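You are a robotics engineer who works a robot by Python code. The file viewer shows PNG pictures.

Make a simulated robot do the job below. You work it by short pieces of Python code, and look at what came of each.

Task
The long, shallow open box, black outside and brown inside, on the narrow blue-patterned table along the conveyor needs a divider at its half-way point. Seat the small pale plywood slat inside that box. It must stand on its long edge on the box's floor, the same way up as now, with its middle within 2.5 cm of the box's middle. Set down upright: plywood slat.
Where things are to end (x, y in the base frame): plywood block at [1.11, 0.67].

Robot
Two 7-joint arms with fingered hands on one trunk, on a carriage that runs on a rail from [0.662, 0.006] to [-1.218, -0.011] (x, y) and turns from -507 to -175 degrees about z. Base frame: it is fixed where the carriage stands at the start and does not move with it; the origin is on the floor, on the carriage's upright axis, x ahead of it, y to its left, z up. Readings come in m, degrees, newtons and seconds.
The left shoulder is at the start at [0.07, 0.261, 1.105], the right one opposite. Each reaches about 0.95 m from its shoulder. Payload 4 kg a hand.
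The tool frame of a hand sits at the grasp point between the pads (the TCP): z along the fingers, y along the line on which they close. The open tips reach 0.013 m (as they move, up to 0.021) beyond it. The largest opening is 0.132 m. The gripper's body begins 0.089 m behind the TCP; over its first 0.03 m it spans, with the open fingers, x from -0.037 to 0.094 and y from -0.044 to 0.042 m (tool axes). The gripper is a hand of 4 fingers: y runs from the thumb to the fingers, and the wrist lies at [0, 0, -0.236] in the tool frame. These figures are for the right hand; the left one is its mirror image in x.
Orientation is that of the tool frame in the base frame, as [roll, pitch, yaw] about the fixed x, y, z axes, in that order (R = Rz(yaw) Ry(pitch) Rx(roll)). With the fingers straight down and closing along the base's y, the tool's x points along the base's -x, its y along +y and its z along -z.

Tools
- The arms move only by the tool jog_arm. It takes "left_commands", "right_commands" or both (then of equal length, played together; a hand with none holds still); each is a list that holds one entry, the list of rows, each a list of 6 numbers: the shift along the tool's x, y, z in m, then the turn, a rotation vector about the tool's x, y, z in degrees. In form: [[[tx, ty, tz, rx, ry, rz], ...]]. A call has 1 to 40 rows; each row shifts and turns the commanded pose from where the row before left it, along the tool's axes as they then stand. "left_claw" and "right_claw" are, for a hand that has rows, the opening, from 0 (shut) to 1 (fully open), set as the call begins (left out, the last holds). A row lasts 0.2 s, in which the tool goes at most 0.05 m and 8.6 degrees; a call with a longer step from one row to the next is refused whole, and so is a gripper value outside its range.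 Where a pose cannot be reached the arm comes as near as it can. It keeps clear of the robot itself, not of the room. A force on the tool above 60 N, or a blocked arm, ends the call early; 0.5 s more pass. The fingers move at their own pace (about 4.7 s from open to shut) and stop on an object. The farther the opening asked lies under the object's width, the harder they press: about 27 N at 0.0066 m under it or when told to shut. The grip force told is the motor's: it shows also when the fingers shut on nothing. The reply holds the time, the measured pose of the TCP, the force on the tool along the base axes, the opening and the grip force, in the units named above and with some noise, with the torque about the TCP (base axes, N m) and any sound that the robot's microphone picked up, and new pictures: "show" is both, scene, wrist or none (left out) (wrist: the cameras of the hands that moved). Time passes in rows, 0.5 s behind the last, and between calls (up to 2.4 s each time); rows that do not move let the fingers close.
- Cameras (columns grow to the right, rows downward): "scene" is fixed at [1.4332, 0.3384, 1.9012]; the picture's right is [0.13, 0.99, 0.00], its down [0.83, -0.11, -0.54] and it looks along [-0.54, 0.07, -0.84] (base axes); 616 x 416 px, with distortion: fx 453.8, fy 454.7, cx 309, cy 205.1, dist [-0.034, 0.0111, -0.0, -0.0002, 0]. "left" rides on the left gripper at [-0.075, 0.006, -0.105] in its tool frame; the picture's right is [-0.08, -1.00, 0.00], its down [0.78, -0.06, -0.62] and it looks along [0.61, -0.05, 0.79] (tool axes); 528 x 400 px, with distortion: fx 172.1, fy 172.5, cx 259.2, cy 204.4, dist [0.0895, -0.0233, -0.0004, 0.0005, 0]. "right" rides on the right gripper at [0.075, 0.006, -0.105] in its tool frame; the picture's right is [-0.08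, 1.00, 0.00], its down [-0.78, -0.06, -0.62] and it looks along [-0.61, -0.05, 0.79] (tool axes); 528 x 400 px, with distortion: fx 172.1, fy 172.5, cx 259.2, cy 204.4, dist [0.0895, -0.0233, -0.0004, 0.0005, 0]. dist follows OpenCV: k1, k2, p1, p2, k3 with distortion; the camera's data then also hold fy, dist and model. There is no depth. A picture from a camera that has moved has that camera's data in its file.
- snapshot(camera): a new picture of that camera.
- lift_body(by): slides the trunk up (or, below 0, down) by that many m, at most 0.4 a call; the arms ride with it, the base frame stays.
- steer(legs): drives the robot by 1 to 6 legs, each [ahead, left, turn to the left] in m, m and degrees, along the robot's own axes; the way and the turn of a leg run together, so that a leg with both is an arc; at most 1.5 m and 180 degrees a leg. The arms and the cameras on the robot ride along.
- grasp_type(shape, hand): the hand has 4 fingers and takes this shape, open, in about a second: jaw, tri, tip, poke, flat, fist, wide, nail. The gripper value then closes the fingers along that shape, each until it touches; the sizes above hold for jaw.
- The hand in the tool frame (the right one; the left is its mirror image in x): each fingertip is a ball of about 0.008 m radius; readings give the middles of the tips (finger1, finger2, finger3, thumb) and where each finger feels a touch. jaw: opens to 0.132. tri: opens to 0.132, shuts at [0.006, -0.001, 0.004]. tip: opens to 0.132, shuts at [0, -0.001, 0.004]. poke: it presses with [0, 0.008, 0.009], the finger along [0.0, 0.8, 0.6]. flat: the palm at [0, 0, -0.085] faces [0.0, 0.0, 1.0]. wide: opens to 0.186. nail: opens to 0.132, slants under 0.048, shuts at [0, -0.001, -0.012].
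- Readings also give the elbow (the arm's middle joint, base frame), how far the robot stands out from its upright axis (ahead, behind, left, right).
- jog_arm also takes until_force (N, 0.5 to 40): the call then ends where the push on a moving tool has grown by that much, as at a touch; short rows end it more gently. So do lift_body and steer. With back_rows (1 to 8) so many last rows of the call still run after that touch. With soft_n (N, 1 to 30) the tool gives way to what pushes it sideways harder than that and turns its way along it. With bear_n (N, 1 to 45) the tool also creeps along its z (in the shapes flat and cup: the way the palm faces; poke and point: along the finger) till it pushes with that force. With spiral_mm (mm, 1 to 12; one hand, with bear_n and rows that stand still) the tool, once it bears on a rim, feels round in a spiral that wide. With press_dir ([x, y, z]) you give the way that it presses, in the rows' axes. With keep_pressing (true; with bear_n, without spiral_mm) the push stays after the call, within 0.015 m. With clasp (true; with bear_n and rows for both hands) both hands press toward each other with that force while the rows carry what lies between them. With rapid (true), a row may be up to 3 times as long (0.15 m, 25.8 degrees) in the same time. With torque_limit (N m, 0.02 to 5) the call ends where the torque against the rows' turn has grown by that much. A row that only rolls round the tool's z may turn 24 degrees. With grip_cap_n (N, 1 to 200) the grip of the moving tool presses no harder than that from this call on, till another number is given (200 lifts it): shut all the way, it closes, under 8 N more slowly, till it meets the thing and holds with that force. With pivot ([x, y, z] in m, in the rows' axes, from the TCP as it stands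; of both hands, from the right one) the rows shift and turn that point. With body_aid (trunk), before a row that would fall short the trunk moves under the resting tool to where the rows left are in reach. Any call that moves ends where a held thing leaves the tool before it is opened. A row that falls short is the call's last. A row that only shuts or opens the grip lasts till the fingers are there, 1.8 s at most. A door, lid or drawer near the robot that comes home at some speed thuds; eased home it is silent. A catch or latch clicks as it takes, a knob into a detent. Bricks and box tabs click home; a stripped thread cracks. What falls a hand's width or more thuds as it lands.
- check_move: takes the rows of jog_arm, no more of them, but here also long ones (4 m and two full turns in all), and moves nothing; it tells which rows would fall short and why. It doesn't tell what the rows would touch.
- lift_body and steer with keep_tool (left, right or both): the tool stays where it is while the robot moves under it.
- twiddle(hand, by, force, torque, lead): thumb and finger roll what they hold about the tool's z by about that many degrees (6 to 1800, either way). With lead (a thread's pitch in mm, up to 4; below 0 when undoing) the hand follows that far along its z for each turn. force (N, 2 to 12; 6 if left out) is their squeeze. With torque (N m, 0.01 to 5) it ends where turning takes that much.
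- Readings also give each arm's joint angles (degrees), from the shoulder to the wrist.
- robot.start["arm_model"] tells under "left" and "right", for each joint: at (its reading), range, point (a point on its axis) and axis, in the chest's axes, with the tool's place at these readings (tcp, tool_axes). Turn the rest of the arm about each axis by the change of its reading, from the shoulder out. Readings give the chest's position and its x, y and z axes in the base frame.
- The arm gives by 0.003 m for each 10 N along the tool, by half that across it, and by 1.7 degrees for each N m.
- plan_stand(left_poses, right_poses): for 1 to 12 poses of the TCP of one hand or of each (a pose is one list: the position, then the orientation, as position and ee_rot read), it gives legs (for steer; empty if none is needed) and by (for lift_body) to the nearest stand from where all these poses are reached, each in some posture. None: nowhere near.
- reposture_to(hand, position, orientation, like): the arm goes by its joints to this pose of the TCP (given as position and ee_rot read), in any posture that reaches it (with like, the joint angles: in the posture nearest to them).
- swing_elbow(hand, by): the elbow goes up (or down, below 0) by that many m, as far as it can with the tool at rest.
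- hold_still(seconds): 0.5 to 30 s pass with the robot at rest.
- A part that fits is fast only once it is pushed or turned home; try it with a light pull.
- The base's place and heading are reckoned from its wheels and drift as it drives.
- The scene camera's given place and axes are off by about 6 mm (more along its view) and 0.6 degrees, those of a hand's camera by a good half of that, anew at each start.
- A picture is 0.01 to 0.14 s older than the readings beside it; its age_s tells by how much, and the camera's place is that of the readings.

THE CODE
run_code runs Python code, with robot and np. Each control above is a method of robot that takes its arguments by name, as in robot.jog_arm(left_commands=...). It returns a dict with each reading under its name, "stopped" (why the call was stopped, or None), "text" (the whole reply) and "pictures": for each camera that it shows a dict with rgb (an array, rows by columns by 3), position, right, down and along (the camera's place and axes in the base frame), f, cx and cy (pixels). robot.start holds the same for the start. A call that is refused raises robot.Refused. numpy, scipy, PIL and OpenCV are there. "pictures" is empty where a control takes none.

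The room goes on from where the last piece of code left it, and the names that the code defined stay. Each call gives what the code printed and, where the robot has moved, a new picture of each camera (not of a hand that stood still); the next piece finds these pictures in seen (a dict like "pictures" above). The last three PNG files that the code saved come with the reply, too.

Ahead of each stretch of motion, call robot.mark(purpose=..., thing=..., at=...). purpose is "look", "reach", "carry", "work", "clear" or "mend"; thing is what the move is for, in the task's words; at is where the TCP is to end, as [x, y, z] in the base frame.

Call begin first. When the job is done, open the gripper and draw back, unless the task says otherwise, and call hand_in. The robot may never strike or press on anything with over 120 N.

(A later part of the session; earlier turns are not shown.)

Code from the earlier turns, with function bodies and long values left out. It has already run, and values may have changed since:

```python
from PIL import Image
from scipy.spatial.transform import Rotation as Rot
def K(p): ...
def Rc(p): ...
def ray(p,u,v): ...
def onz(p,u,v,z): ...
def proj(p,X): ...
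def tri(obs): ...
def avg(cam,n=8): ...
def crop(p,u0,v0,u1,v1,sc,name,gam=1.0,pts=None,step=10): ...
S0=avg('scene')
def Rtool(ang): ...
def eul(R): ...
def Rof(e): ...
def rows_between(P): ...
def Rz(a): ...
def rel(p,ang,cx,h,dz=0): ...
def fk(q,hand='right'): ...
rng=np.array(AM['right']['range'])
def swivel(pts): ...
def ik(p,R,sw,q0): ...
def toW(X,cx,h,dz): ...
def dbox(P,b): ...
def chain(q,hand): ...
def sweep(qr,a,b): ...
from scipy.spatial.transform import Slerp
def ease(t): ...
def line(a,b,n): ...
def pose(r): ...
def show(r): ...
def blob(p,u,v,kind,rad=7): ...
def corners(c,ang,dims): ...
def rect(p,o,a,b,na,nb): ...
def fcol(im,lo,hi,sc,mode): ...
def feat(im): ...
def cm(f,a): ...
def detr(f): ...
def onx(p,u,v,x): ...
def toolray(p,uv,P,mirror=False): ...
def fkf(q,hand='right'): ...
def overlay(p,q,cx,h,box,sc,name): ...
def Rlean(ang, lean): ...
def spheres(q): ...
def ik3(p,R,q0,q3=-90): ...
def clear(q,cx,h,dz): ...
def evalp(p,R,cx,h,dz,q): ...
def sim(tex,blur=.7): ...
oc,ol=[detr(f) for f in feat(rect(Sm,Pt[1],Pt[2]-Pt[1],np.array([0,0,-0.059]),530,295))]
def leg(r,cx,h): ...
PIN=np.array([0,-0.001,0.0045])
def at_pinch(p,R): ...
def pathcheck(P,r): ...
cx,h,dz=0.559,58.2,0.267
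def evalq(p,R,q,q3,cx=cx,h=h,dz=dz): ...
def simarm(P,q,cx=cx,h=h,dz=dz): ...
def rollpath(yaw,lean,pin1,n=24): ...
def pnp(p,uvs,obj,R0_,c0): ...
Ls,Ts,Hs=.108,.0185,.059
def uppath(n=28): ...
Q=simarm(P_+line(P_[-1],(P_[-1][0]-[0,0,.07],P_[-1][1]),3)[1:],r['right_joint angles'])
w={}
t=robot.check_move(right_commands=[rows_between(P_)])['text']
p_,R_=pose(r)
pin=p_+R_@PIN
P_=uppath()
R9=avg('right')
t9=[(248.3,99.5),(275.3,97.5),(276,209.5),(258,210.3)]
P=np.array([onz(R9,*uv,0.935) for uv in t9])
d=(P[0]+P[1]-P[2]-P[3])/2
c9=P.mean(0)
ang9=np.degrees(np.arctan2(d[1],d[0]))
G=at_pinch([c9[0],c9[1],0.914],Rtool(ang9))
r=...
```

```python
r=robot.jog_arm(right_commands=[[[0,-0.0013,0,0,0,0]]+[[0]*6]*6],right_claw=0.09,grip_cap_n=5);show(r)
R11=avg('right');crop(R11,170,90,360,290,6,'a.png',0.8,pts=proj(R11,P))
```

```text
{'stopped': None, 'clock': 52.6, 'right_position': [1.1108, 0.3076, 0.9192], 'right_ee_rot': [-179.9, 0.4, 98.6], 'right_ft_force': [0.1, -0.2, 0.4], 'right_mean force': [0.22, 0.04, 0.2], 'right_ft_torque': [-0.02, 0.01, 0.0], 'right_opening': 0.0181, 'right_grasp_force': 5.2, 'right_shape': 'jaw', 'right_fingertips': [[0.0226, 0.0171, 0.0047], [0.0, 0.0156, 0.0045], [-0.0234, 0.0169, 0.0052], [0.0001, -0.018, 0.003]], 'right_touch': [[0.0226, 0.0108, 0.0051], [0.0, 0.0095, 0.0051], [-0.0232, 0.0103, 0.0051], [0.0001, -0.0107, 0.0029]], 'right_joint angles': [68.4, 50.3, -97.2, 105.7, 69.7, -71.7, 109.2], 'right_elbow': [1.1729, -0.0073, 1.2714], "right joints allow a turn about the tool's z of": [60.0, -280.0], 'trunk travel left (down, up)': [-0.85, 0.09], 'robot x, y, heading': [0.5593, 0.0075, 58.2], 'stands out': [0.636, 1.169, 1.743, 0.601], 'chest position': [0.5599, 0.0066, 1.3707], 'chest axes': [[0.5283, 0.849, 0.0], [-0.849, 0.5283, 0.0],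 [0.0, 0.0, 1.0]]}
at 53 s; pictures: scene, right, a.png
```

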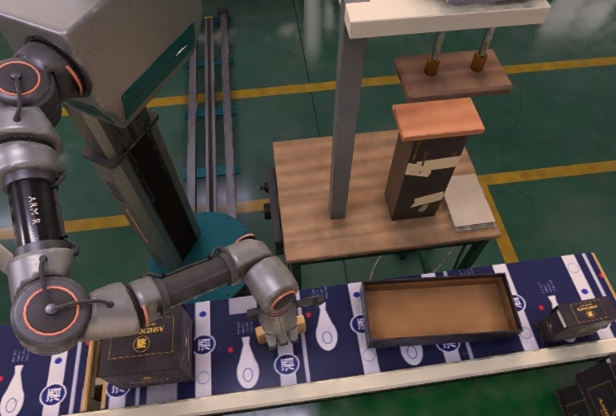

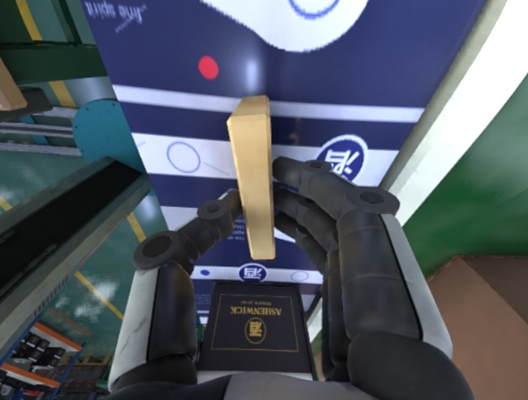

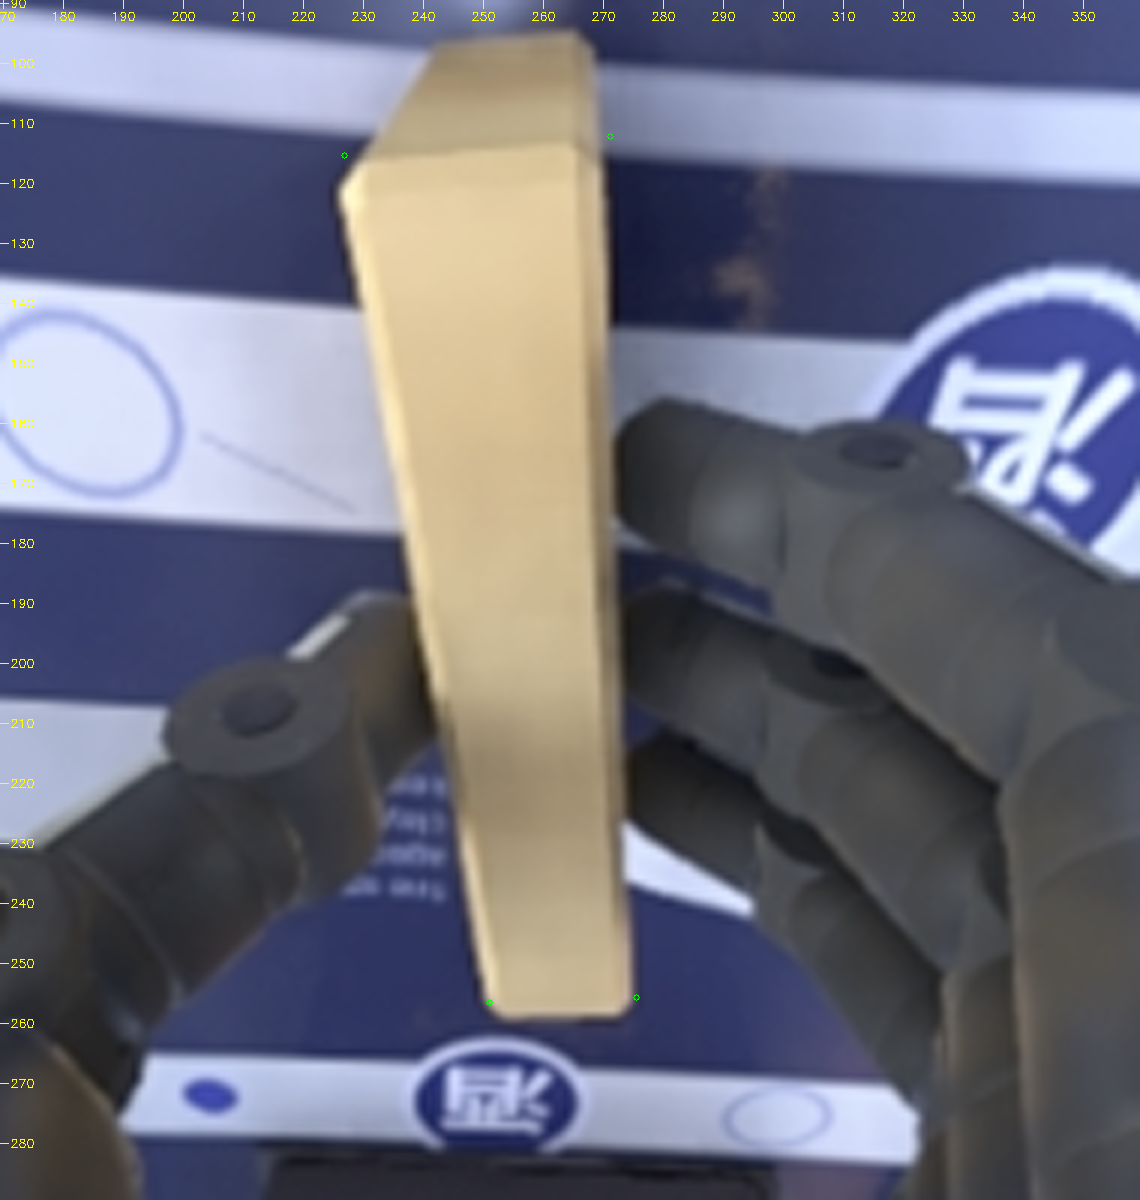

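```python
z_grasp=r['right_position'][2]
B=(0.657,85.0);dh=B[1]-58.2
goal=np.array([1.11,0.662,1.015])
mid=Rz(-dh)@(goal-[B[0],.008,0])+[0.56,.007,0];print(mid)
p_,R_=pose(r);sl=Slerp([0,1],Rot.from_matrix([R_,Rtool(176-dh)]))
P_=[]
for t in np.linspace(0,1,17):
    e=ease(np.clip((t-0.15)/0.85,0,1));ez=ease(np.clip(t/0.7,0,1));P_.append((p_+(mid-p_)*[e,e,ez],sl(e).as_matrix()))
Q=simarm(P_,r['right_joint angles']);print(Q[-1].round(0),[clear(q,cx,h,dz) for q in Q[::4]])
print([clear(Q[-1],cx+(B[0]-cx)*t,h+dh*t,dz) for t in np.linspace(0,1.1,6)])
t=robot.check_move(right_commands=[rows_between(P_+[(P_[-1][0]+[.01,.005,-.1],P_[-1][1])])])['text'];print(t)
if t.startswith('every row'):
    robot.mark(purpose='carry',thing='plywood slat',at=[1.113,0.67,0.922])
    r=robot.jog_arm(right_commands=[rows_between(P_)]);show(r)
    if not r['stopped'] and r['right_opening']>0.015 and all(x is not None for x in r.get('right_touch',[None])):
        r=robot.steer(legs=[leg(r,*B)]);show(r)
    R12=avg('right');S12=avg('scene');crop(R12,0,0,528,400,3,'a.png',0.7,step=20);crop(S12,340,240,540,370,8,'b.png',0.7)
```

```text
[1.2592 0.3865 1.015 ]
[ 80.  41. -93.  72.  86. -79.  31.] [{}, {}, {}, {}, {}]
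[{}, {}, {}, {}, {}, {}]
every row is in reach
right fingertips at the last pose, as now bent (base frame): [[1.26, 0.42, 0.911], [1.279, 0.407, 0.911], [1.299, 0.396, 0.911], [1.262, 0.378, 0.913]]
{'stopped': None, 'clock': 56.2, 'right_position': [1.2608, 0.3882, 1.0164], 'right_ee_rot': [-180.0, -0.1, 149.4], 'right_ft_force': [-0.2, 0.1, -1.6], 'right_ft_torque': [0.02, 0.01, -0.01], 'right_opening': 0.0181, 'right_grasp_force': 5.3, 'right_shape': 'jaw', 'right_fingertips': [[0.0226, 0.0171, 0.0047], [0.0, 0.0156, 0.0045], [-0.0234, 0.0169, 0.0052], [0.0001, -0.018, 0.003]], 'right_touch': [[0.0228, 0.0105, 0.0047], [0.0002, 0.0096, 0.0045], [-0.0234, 0.0104, 0.0042], [-0.0003, -0.0105, 0.0031]], 'right_joint angles': [79.8, 40.7, -92.1, 71.5, 85.5, -79.2, 30.1], 'right_elbow': [1.1637, 0.0654, 1.3159], "right joints allow a turn about the tool's z of": [140.0, -200.0], 'trunk travel left (down, up)': [-0.85, 0.09], 'robot x, y, heading': [0.5593, 0.0075, 58.2], 'stands out': [0.753, 1.169, 1.743, 0.55], 'chest position': [0.56, 0.0069, 1.3708], 'chest axes': [[0.5283, 0.849, -0.0002], [-0.849, 0.5283, 0.0], [0.0001, 0.0002, 1.0]]}
{'stopped': None, 'clock': 58.0, 'right_position': [1.1273, 0.6523, 1.0164], 'right_ee_rot': [-179.9, -0.1, 174.7], 'right_ft_force': [-1.1, -1.0, -0.1], 'right_ft_torque': [-0.01, 0.01, 0.02], 'right_opening': 0.0178, 'right_grasp_force': 4.7, 'right_shape': 'jaw', 'right_fingertips': [[0.0226, 0.0171, 0.0047], [-0.0006, 0.0171, 0.0052], [-0.0234, 0.0169, 0.0052], [0.0004, -0.0167, 0.0031]], 'right_touch': [[0.0236, 0.0096, 0.0049], [0.0001, 0.0103, 0.0058], [-0.0225, 0.0104, 0.0053], [-0.0004, -0.0091, 0.0024]], 'right_joint angles': [79.8, 40.7, -92.1, 71.5, 85.4, -79.2, 30.2], 'right_elbow': [1.1769, 0.3177, 1.3175], 'trunk travel left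 (down, up)': [-0.849, 0.091], 'robot x, y, heading': [0.6576, 0.0066, 83.5], 'stands out': [0.753, 0.373, 2.087, 0.55], 'chest position': [0.6591, 0.0076, 1.3718], 'chest axes': [[0.1115, 0.9938, -0.0003], [-0.9938, 0.1115, 0.0], [0.0001, 0.0003, 1.0]]}
at 58 s; pictures: scene, right, left, a.png, b.png
```

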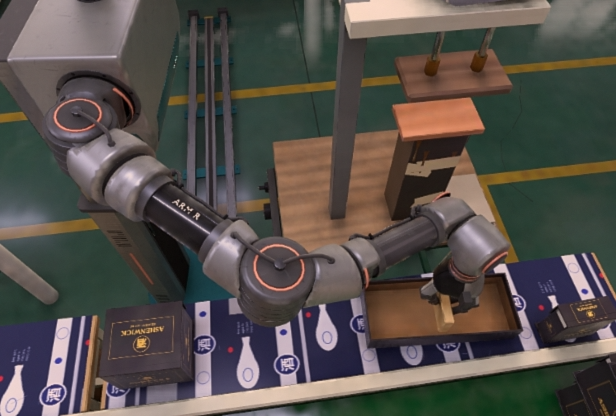

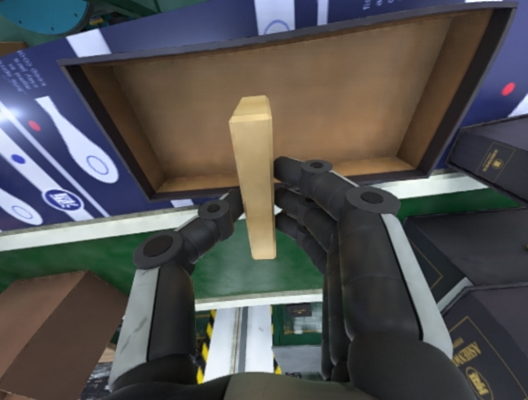

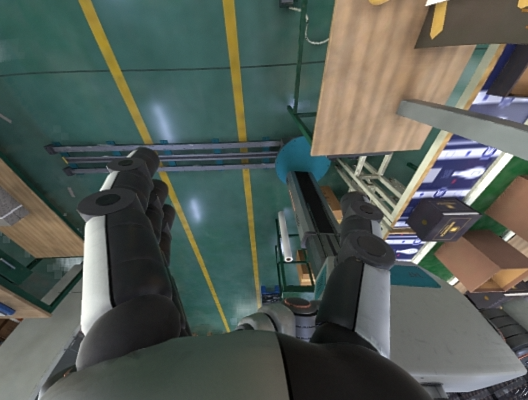

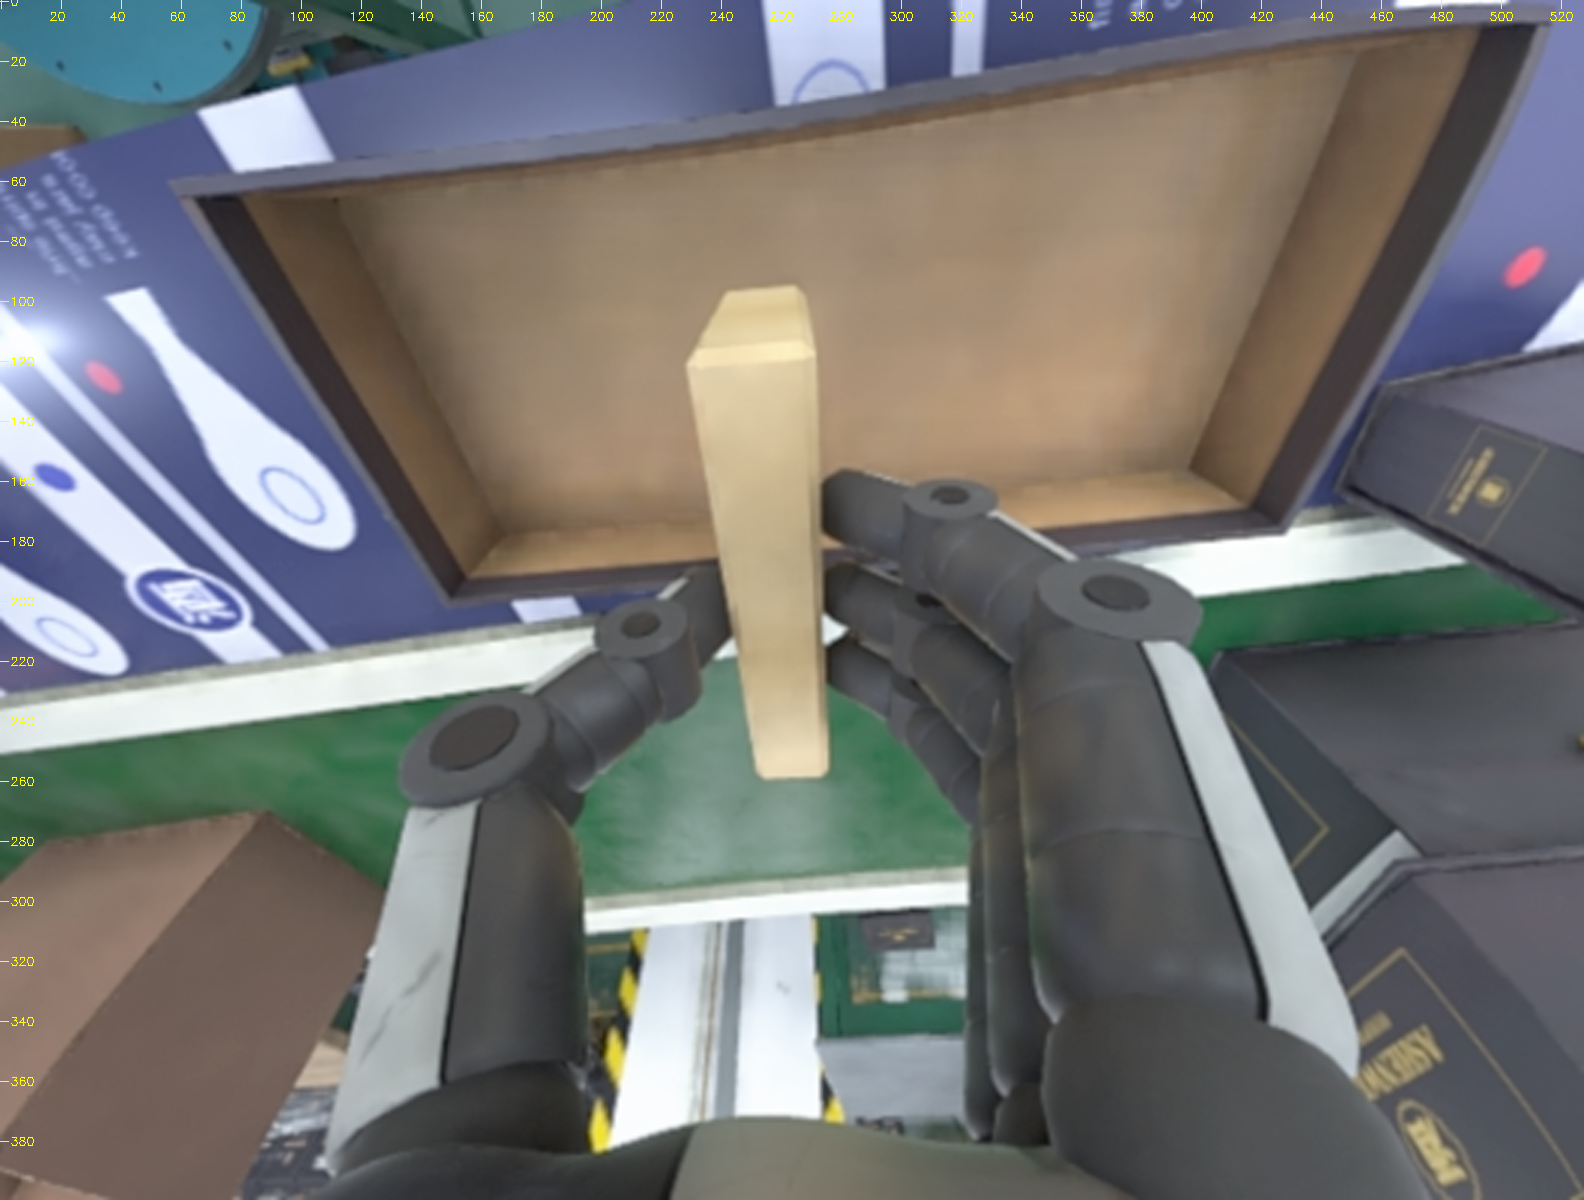

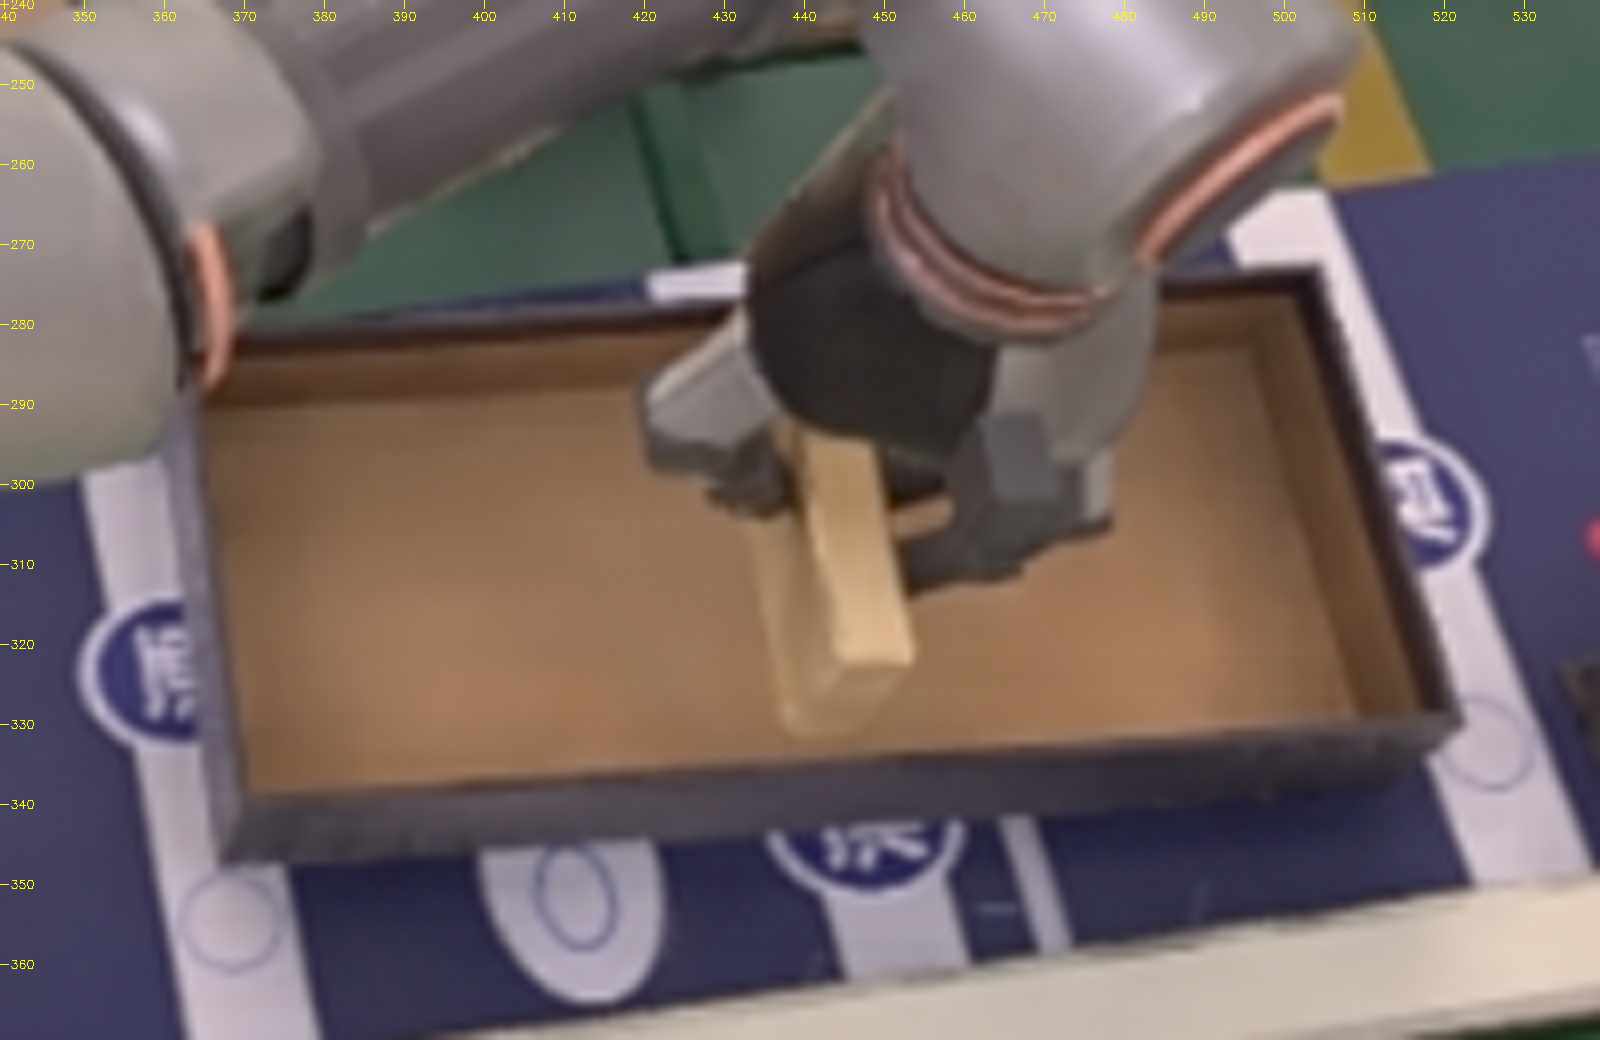

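```python
rimR=[(56,59.3),(516.5,1.5),(429,177.3),(148.7,201.3)];flR=[(112,66),(451.5,19),(395.5,155.5),(167,177.5)]
def rectinfo(P):
    d=(P[1]+P[2]-P[0]-P[3])/2;return P.mean(0),round(np.linalg.norm(d),4),round(np.linalg.norm((P[2]+P[3]-P[0]-P[1])/2),4),round(np.degrees(np.arctan2(d[1],d[0])),2)
for z in(.925,.93,.935): print('rim',*rectinfo(np.array([onz(R12,*uv,z) for uv in rimR])))
for z in(.878,.882): print('floor',*rectinfo(np.array([onz(R12,*uv,z) for uv in flR])))
print('dots',onz(R12,34,125.5,.877),onz(R12,17.5,158.7,.877))
Ts=.020
obj=np.array([[Ls/2,Ts/2,Hs/2],[Ls/2,-Ts/2,Hs/2],[-Ls/2,-Ts/2,Hs/2],[-Ls/2,Ts/2,Hs/2],[Ls/2,Ts/2,-Hs/2],[Ls/2,-Ts/2,-Hs/2]])
c12,Rs12,e=pnp(R12,[(227.7,119.7),(271.5,116.3),(276,258.7),(251.8,259.7),(239.3,96.5),(267.8,94.3)],obj,Rz(175),[1.127,.652,1.0])
p_,R_=pose(r);print(c12,Rs12,e,'in hand',R_.T@(c12-p_))
```

```text
rim [1.1131 0.6748 0.925 ] 0.3639 0.1493 86.18
rim [1.1116 0.6746 0.93  ] 0.3547 0.1455 86.18
rim [1.1101 0.6744 0.935 ] 0.3455 0.1418 86.18
floor [1.111  0.6743 0.878 ] 0.3391 0.1326 86.11
floor [1.11   0.6741 0.882 ] 0.3336 0.1304 86.11
dots [1.0723 0.3751 0.877 ] [1.1068 0.3124 0.877 ]
[1.1242 0.6537 1.0078] [[-0.9955 -0.0929  0.02  ]
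 [ 0.0927 -0.9957 -0.0091]
 [ 0.0207 -0.0072  0.9998]] 0.7523681115546879 in hand [0.0032 0.0012 0.0086]
at 58 s; pictures: none, as the robot has not moved
```

```python
Rd=Rtool(176.1);off=R_.T@(c12-p_)
tg=np.array([1.1098,0.674,0])-Rd@off;tg[2]=0.928
sl=Slerp([0,1],Rot.from_matrix([R_,Rd]));P_=[]
for t in np.linspace(0,1,19):
    e=ease(np.clip(t/0.38,0,1));ez=t**1.3;P_.append((p_+(tg-p_)*[e,e,ez],sl(e).as_matrix()))
P_+=[(tg-[0,0,.0012*k],Rd) for k in range(1,11)]
t=robot.check_move(right_commands=[rows_between(P_)])['text'];print(t,tg)
if t.startswith('every row'):
    robot.mark(purpose='carry',thing='plywood slat',at=[float(tg[0]),float(tg[1]),0.922])
    r=robot.jog_arm(right_commands=[rows_between(P_)],until_force=2.5);show(r)
    R13=avg('right');S13=avg('scene');crop(R13,0,0,528,400,3,'a.png',0.7,step=20);crop(S13,340,240,540,370,8,'b.png',0.7)
```

```text
every row is in reach
right fingertips at the last pose, as now bent (base frame): [[1.091, 0.692, 0.911], [1.114, 0.691, 0.91], [1.137, 0.689, 0.911], [1.112, 0.657, 0.913]] [1.1129 0.6726 0.928 ]
{'stopped': "stopped in row 24 (right hand): the force on the tool changed by as much as was asked; the commanded pose now lies on the row's line, as far along as the tool got", 'clock': 63.9, 'right_position': [1.113, 0.6739, 0.9241], 'right_ee_rot': [179.6, -0.1, 176.2], 'right_ft_force': [-0.2, 0.0, 0.4], 'right_ft_torque': [-0.03, 0.01, 0.02], 'right_opening': 0.0178, 'right_grasp_force': 4.6, 'right_shape': 'jaw', 'right_fingertips': [[0.0226, 0.0171, 0.0047], [-0.0006, 0.0171, 0.0052], [-0.0234, 0.0169, 0.0052], [0.0004, -0.0167, 0.0031]], 'right_touch': [[0.0233, 0.0105, 0.0053], [0.0006, 0.0094, 0.0058], [-0.0226, 0.0097, 0.0051], [0.0, -0.0096, 0.0029]], 'right_joint angles': [71.6, 31.1, -91.5, 55.4, 82.9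, -71.6, 23.0], 'right_elbow': [1.1237, 0.3425, 1.265], "right joints allow a turn about the tool's z of": [150.0, -190.0], 'trunk travel left (down, up)': [-0.849, 0.091], 'robot x, y, heading': [0.6579, 0.0066, 83.5], 'stands out': [0.772, 0.372, 2.087, 0.494], 'chest position': [0.6593, 0.0072, 1.3718], 'chest axes': [[0.1111, 0.9938, 0.0], [-0.9938, 0.1111, 0.0001], [0.0001, 0.0, 1.0]], 'stopped in row 24 (right hand)': "the force on the tool changed by as much as was asked; the commanded pose now lies on the row's line, as far along as the tool got"}
at 64 s; pictures: scene, right, a.png, b.png
```

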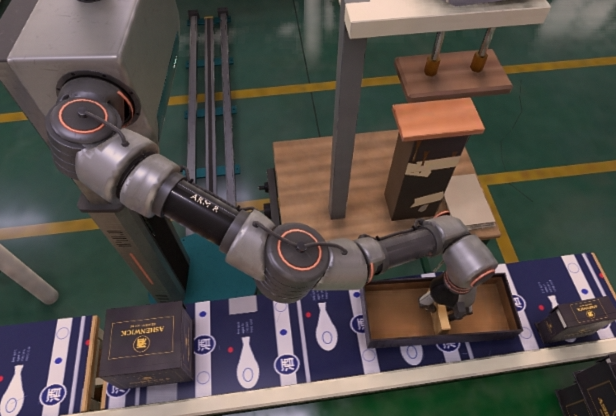

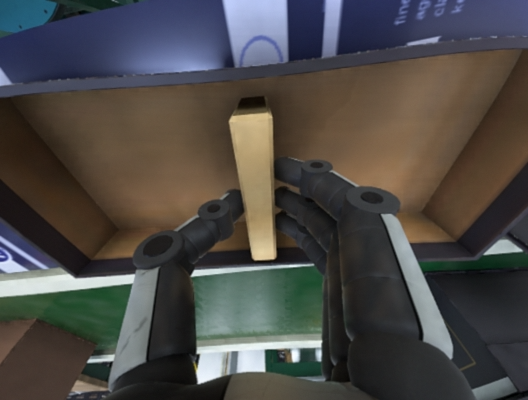

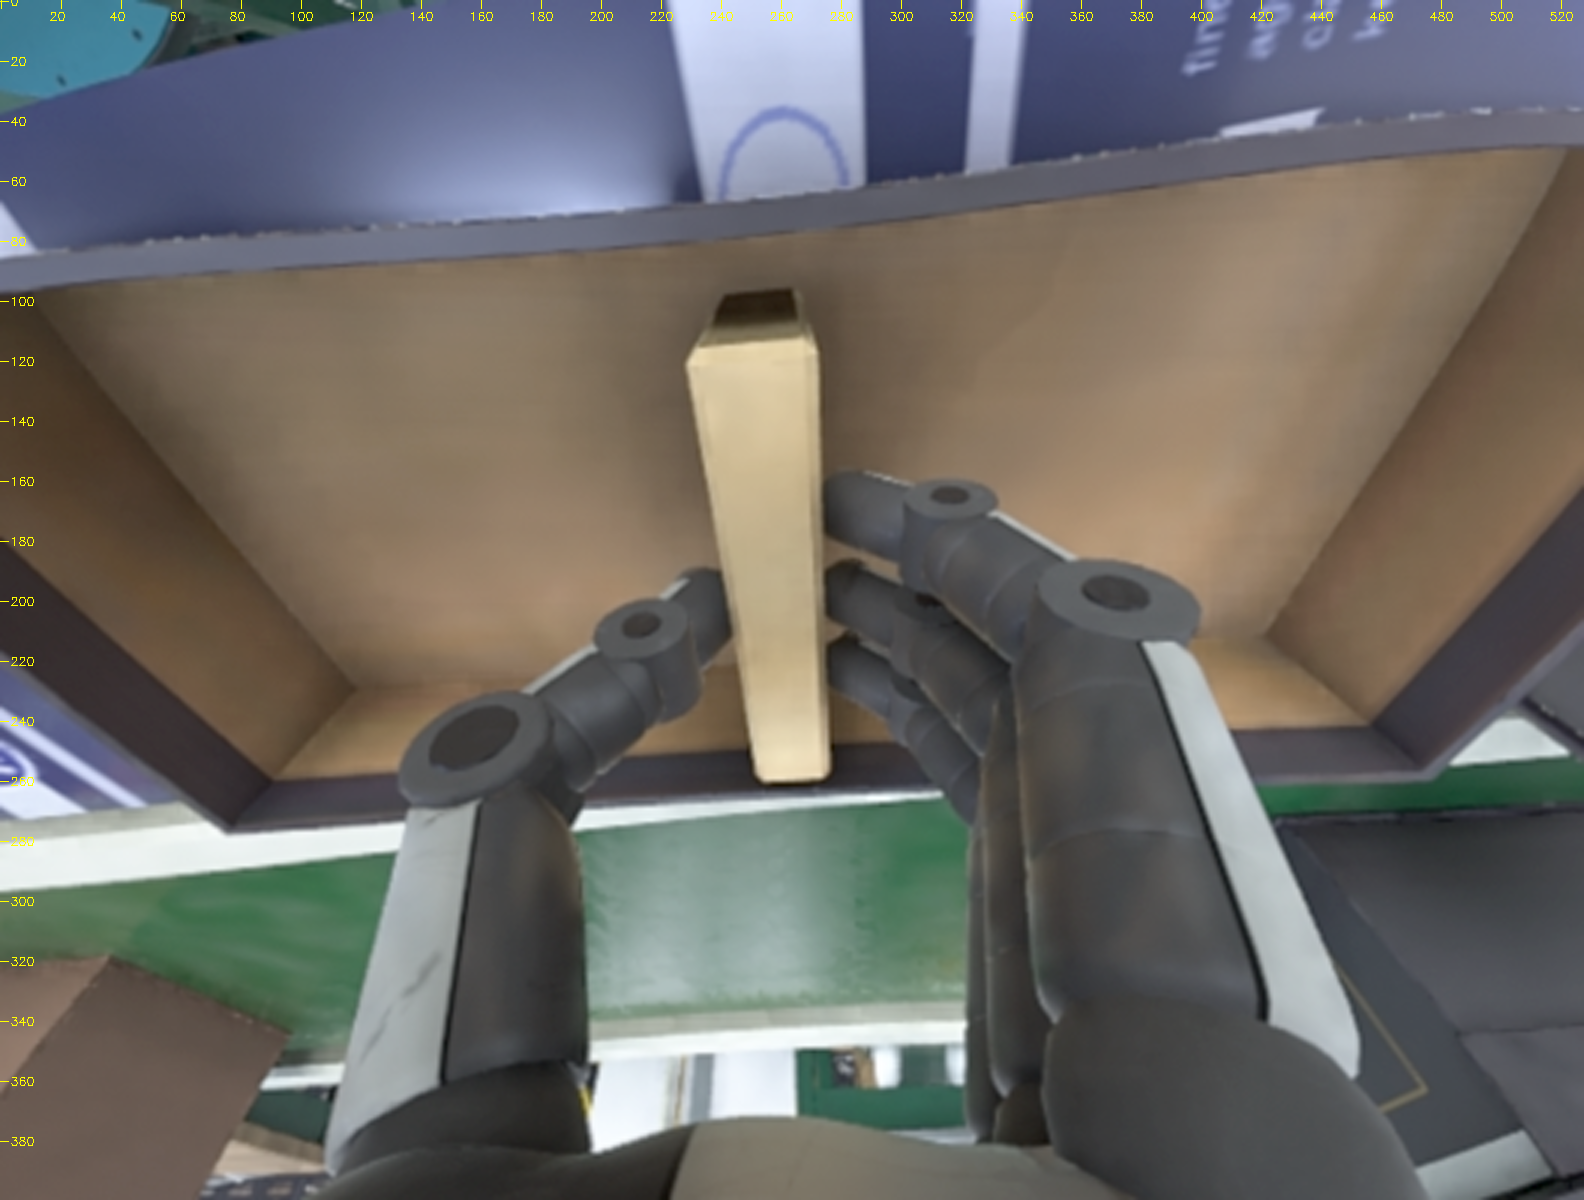

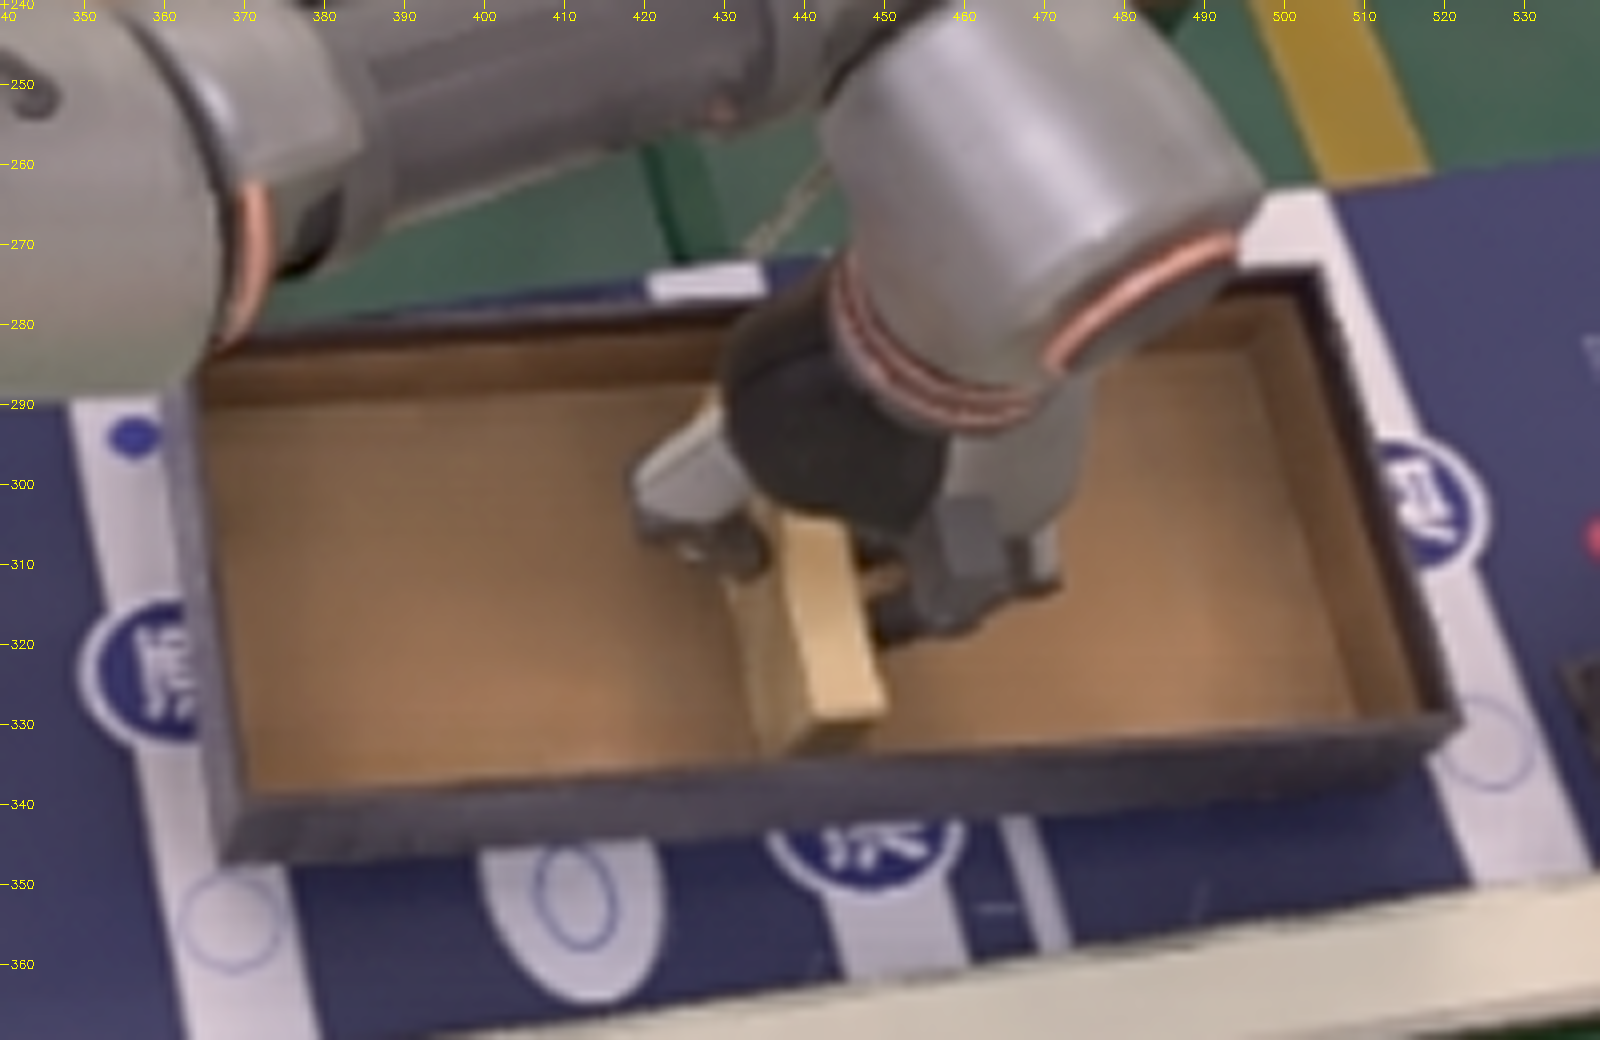

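```python
p_,R_=pose(r);up=p_+[0,0,0.15]
robot.mark(purpose='clear',thing='plywood slat',at=up.tolist())
r=robot.jog_arm(right_commands=[[[0]*6]*5+rows_between(line((p_,R_),(up,R_),9))],right_claw=0.75);show(r)
R14=avg('right');S14=avg('scene',16);crop(R14,70,10,470,230,4,'a.png',0.8,step=20);crop(S14,340,240,540,370,8,'b.png',0.7)
```

```text
{'stopped': None, 'clock': 68.7, 'right_position': [1.1127, 0.6741, 1.0737], 'right_ee_rot': [179.9, 0.0, 176.3], 'right_ft_force': [-0.6, -0.9, -0.2], 'right_ft_torque': [0.01, 0.01, 0.0], 'right_opening': 0.0977, 'right_grasp_force': 0.0, 'right_shape': 'jaw', 'right_fingertips': [[0.0227, 0.0568, 0.0058], [0.0006, 0.0567, 0.0056], [-0.0237, 0.0573, 0.0051], [-0.0001, -0.0588, 0.0038]], 'right_joint angles': [83.0, 37.8, -87.9, 68.8, 85.7, -85.7, 28.4], 'right_elbow': [1.1632, 0.3335, 1.3326], "right joints allow a turn about the tool's z of": [140.0, -200.0], 'trunk travel left (down, up)': [-0.849, 0.091], 'robot x, y, heading': [0.6578, 0.0066, 83.5], 'stands out': [0.789, 0.372, 2.087, 0.535], 'chest position': [0.6594, 0.0064, 1.3721], 'chest axes': [[0.111, 0.9938, -0.0001], [-0.9938, 0.111, -0.0001], [-0.0001, 0.0001, 1.0]]}
at 69 s; pictures: scene, right, a.png, b.png
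```

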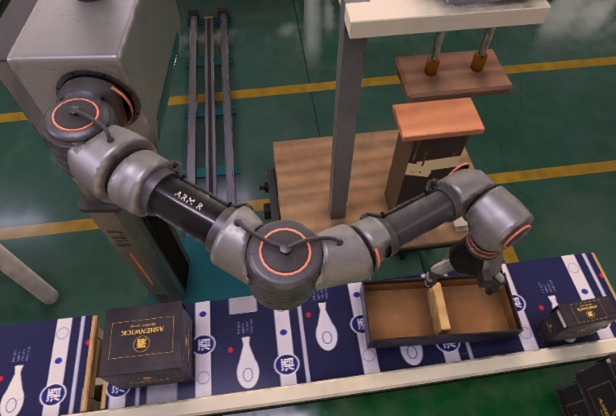

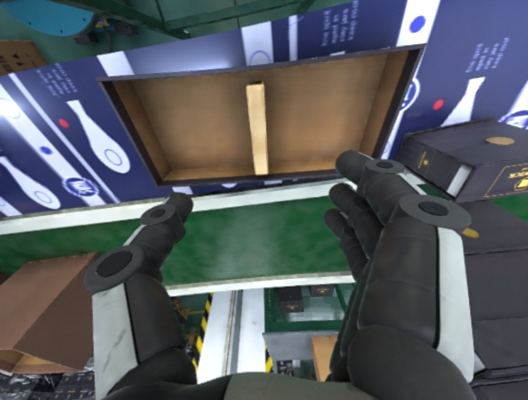

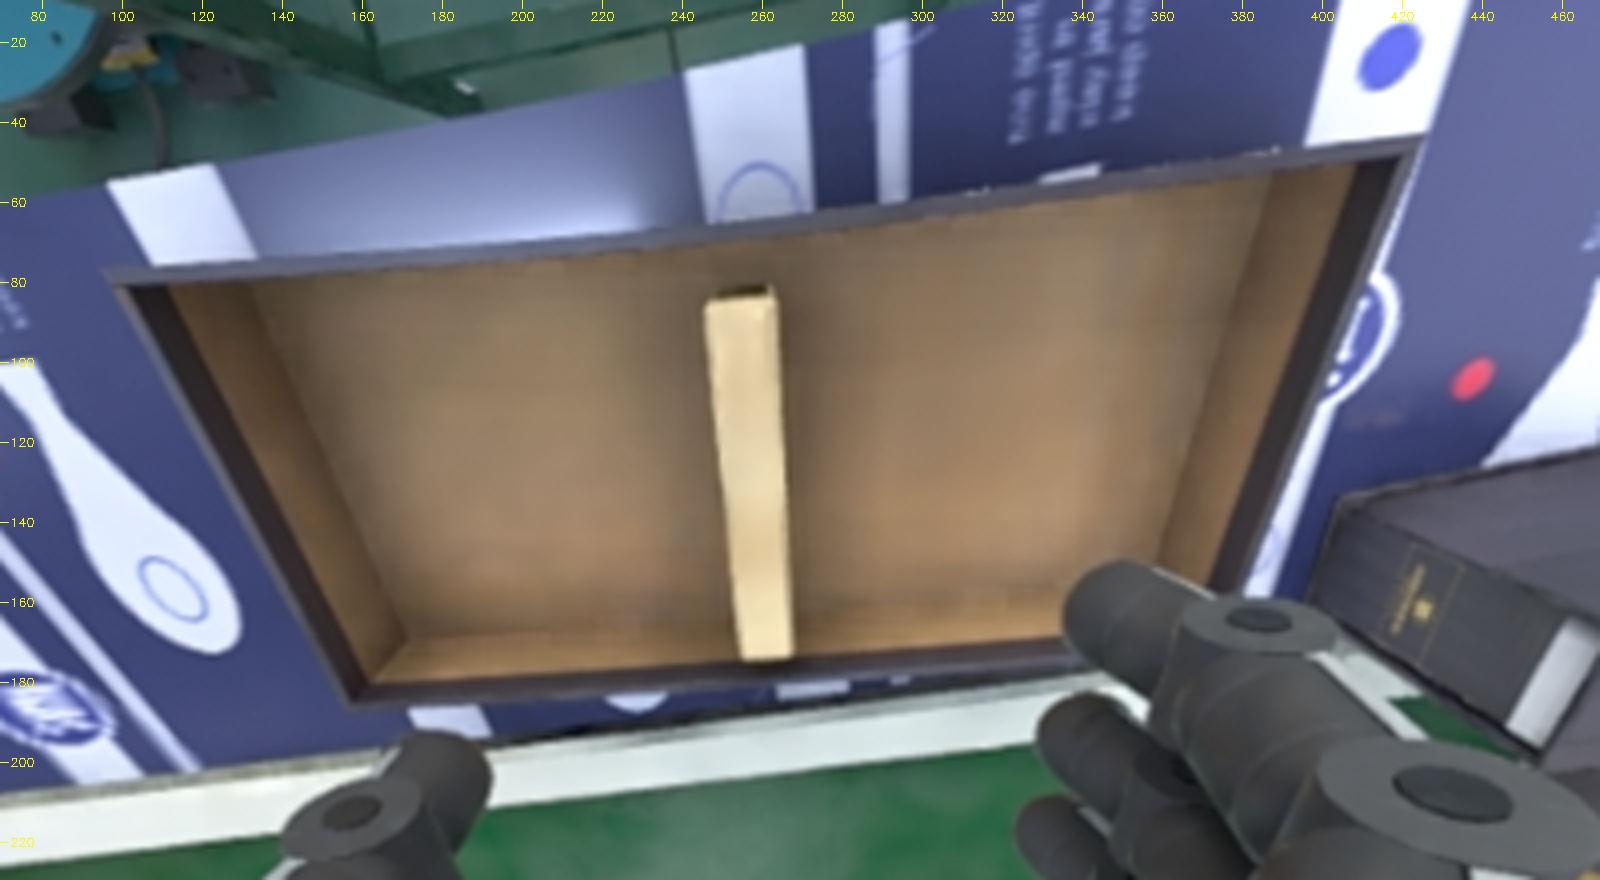

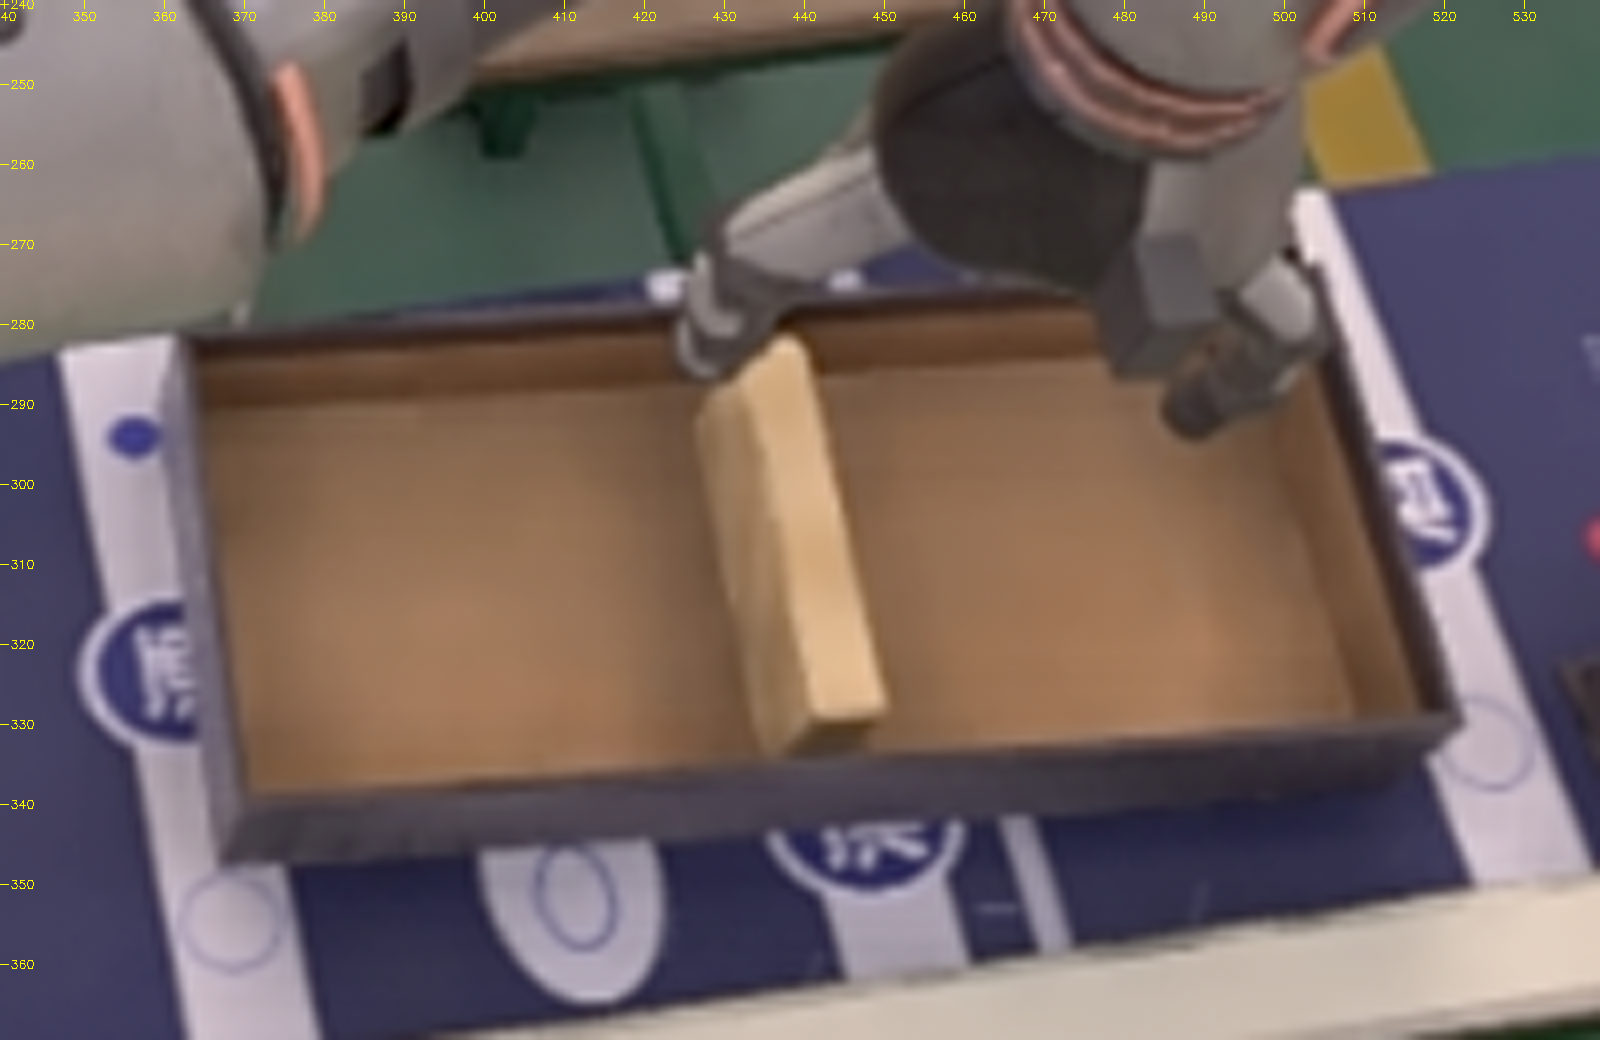

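```python
T14=np.array([onz(S14,*uv,0.941) for uv in[(431.5,282),(440,281.3),(450.3,328.8),(441,329.3)]])
Bx=np.array([onz(S14,*uv,0.936) for uv in[(361.8,281),(504.3,272.5),(522.3,330),(370,340)]])
print('scene slat',T14.mean(0),'box',Bx.mean(0))
print('hand slat',np.mean([onz(R14,*uv,0.941) for uv in[(245.5,84.5),(263.8,83),(267.5,174),(254.3,174.8)]],0),'box',np.mean([onz(R14,*uv,0.936) for uv in[(426,42.3),(156.5,187.5)]],0))
fin=rect(S14,T14[3],T14[0]-T14[3],np.array([0,0,-.059]),530,295);c_,l_=[detr(f) for f in feat(fin)]
sl=(slice(65,220),slice(60,440))
print('side grain vs start',[round(np.corrcoef(a[sl].ravel(),b[sl].ravel())[0,1],2) for a,b in[(c_,oc),(l_,ol)]],'if upside down',[round(np.corrcoef(a[::-1][sl].ravel(),b[sl].ravel())[0,1],2) for a,b in[(c_,oc),(l_,ol)]])
g=np.median(S0['rgb'].astype(float)+1,axis=(0,1))/np.median(S14['rgb'].astype(float)+1,axis=(0,1))
D=np.clip(np.abs(S0['rgb'].astype(float)-S14['rgb']*g)*3,0,255).astype(np.uint8)
Image.fromarray(D).resize((1232,832)).save('a.png')
```

```text
scene slat [1.1156 0.6734 0.941 ] box [1.1143 0.6739 0.936 ]
hand slat [1.1107 0.6723 0.941 ] box [1.11   0.6728 0.936 ]
side grain vs start [np.float64(0.72), np.float64(0.28)] if upside down [np.float64(0.04), np.float64(0.08)]
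at 69 s; pictures: a.png
```

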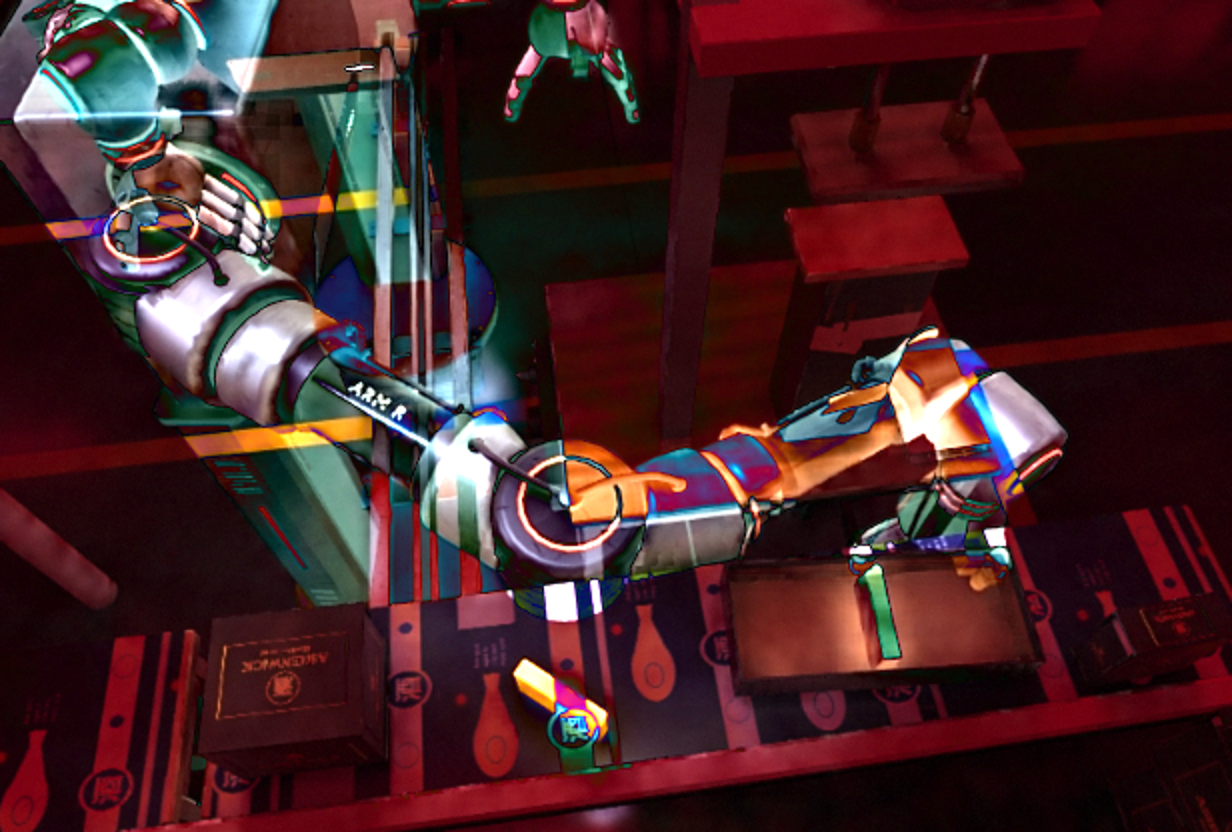

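Request:
hand_in()

```text
Handed in.
```

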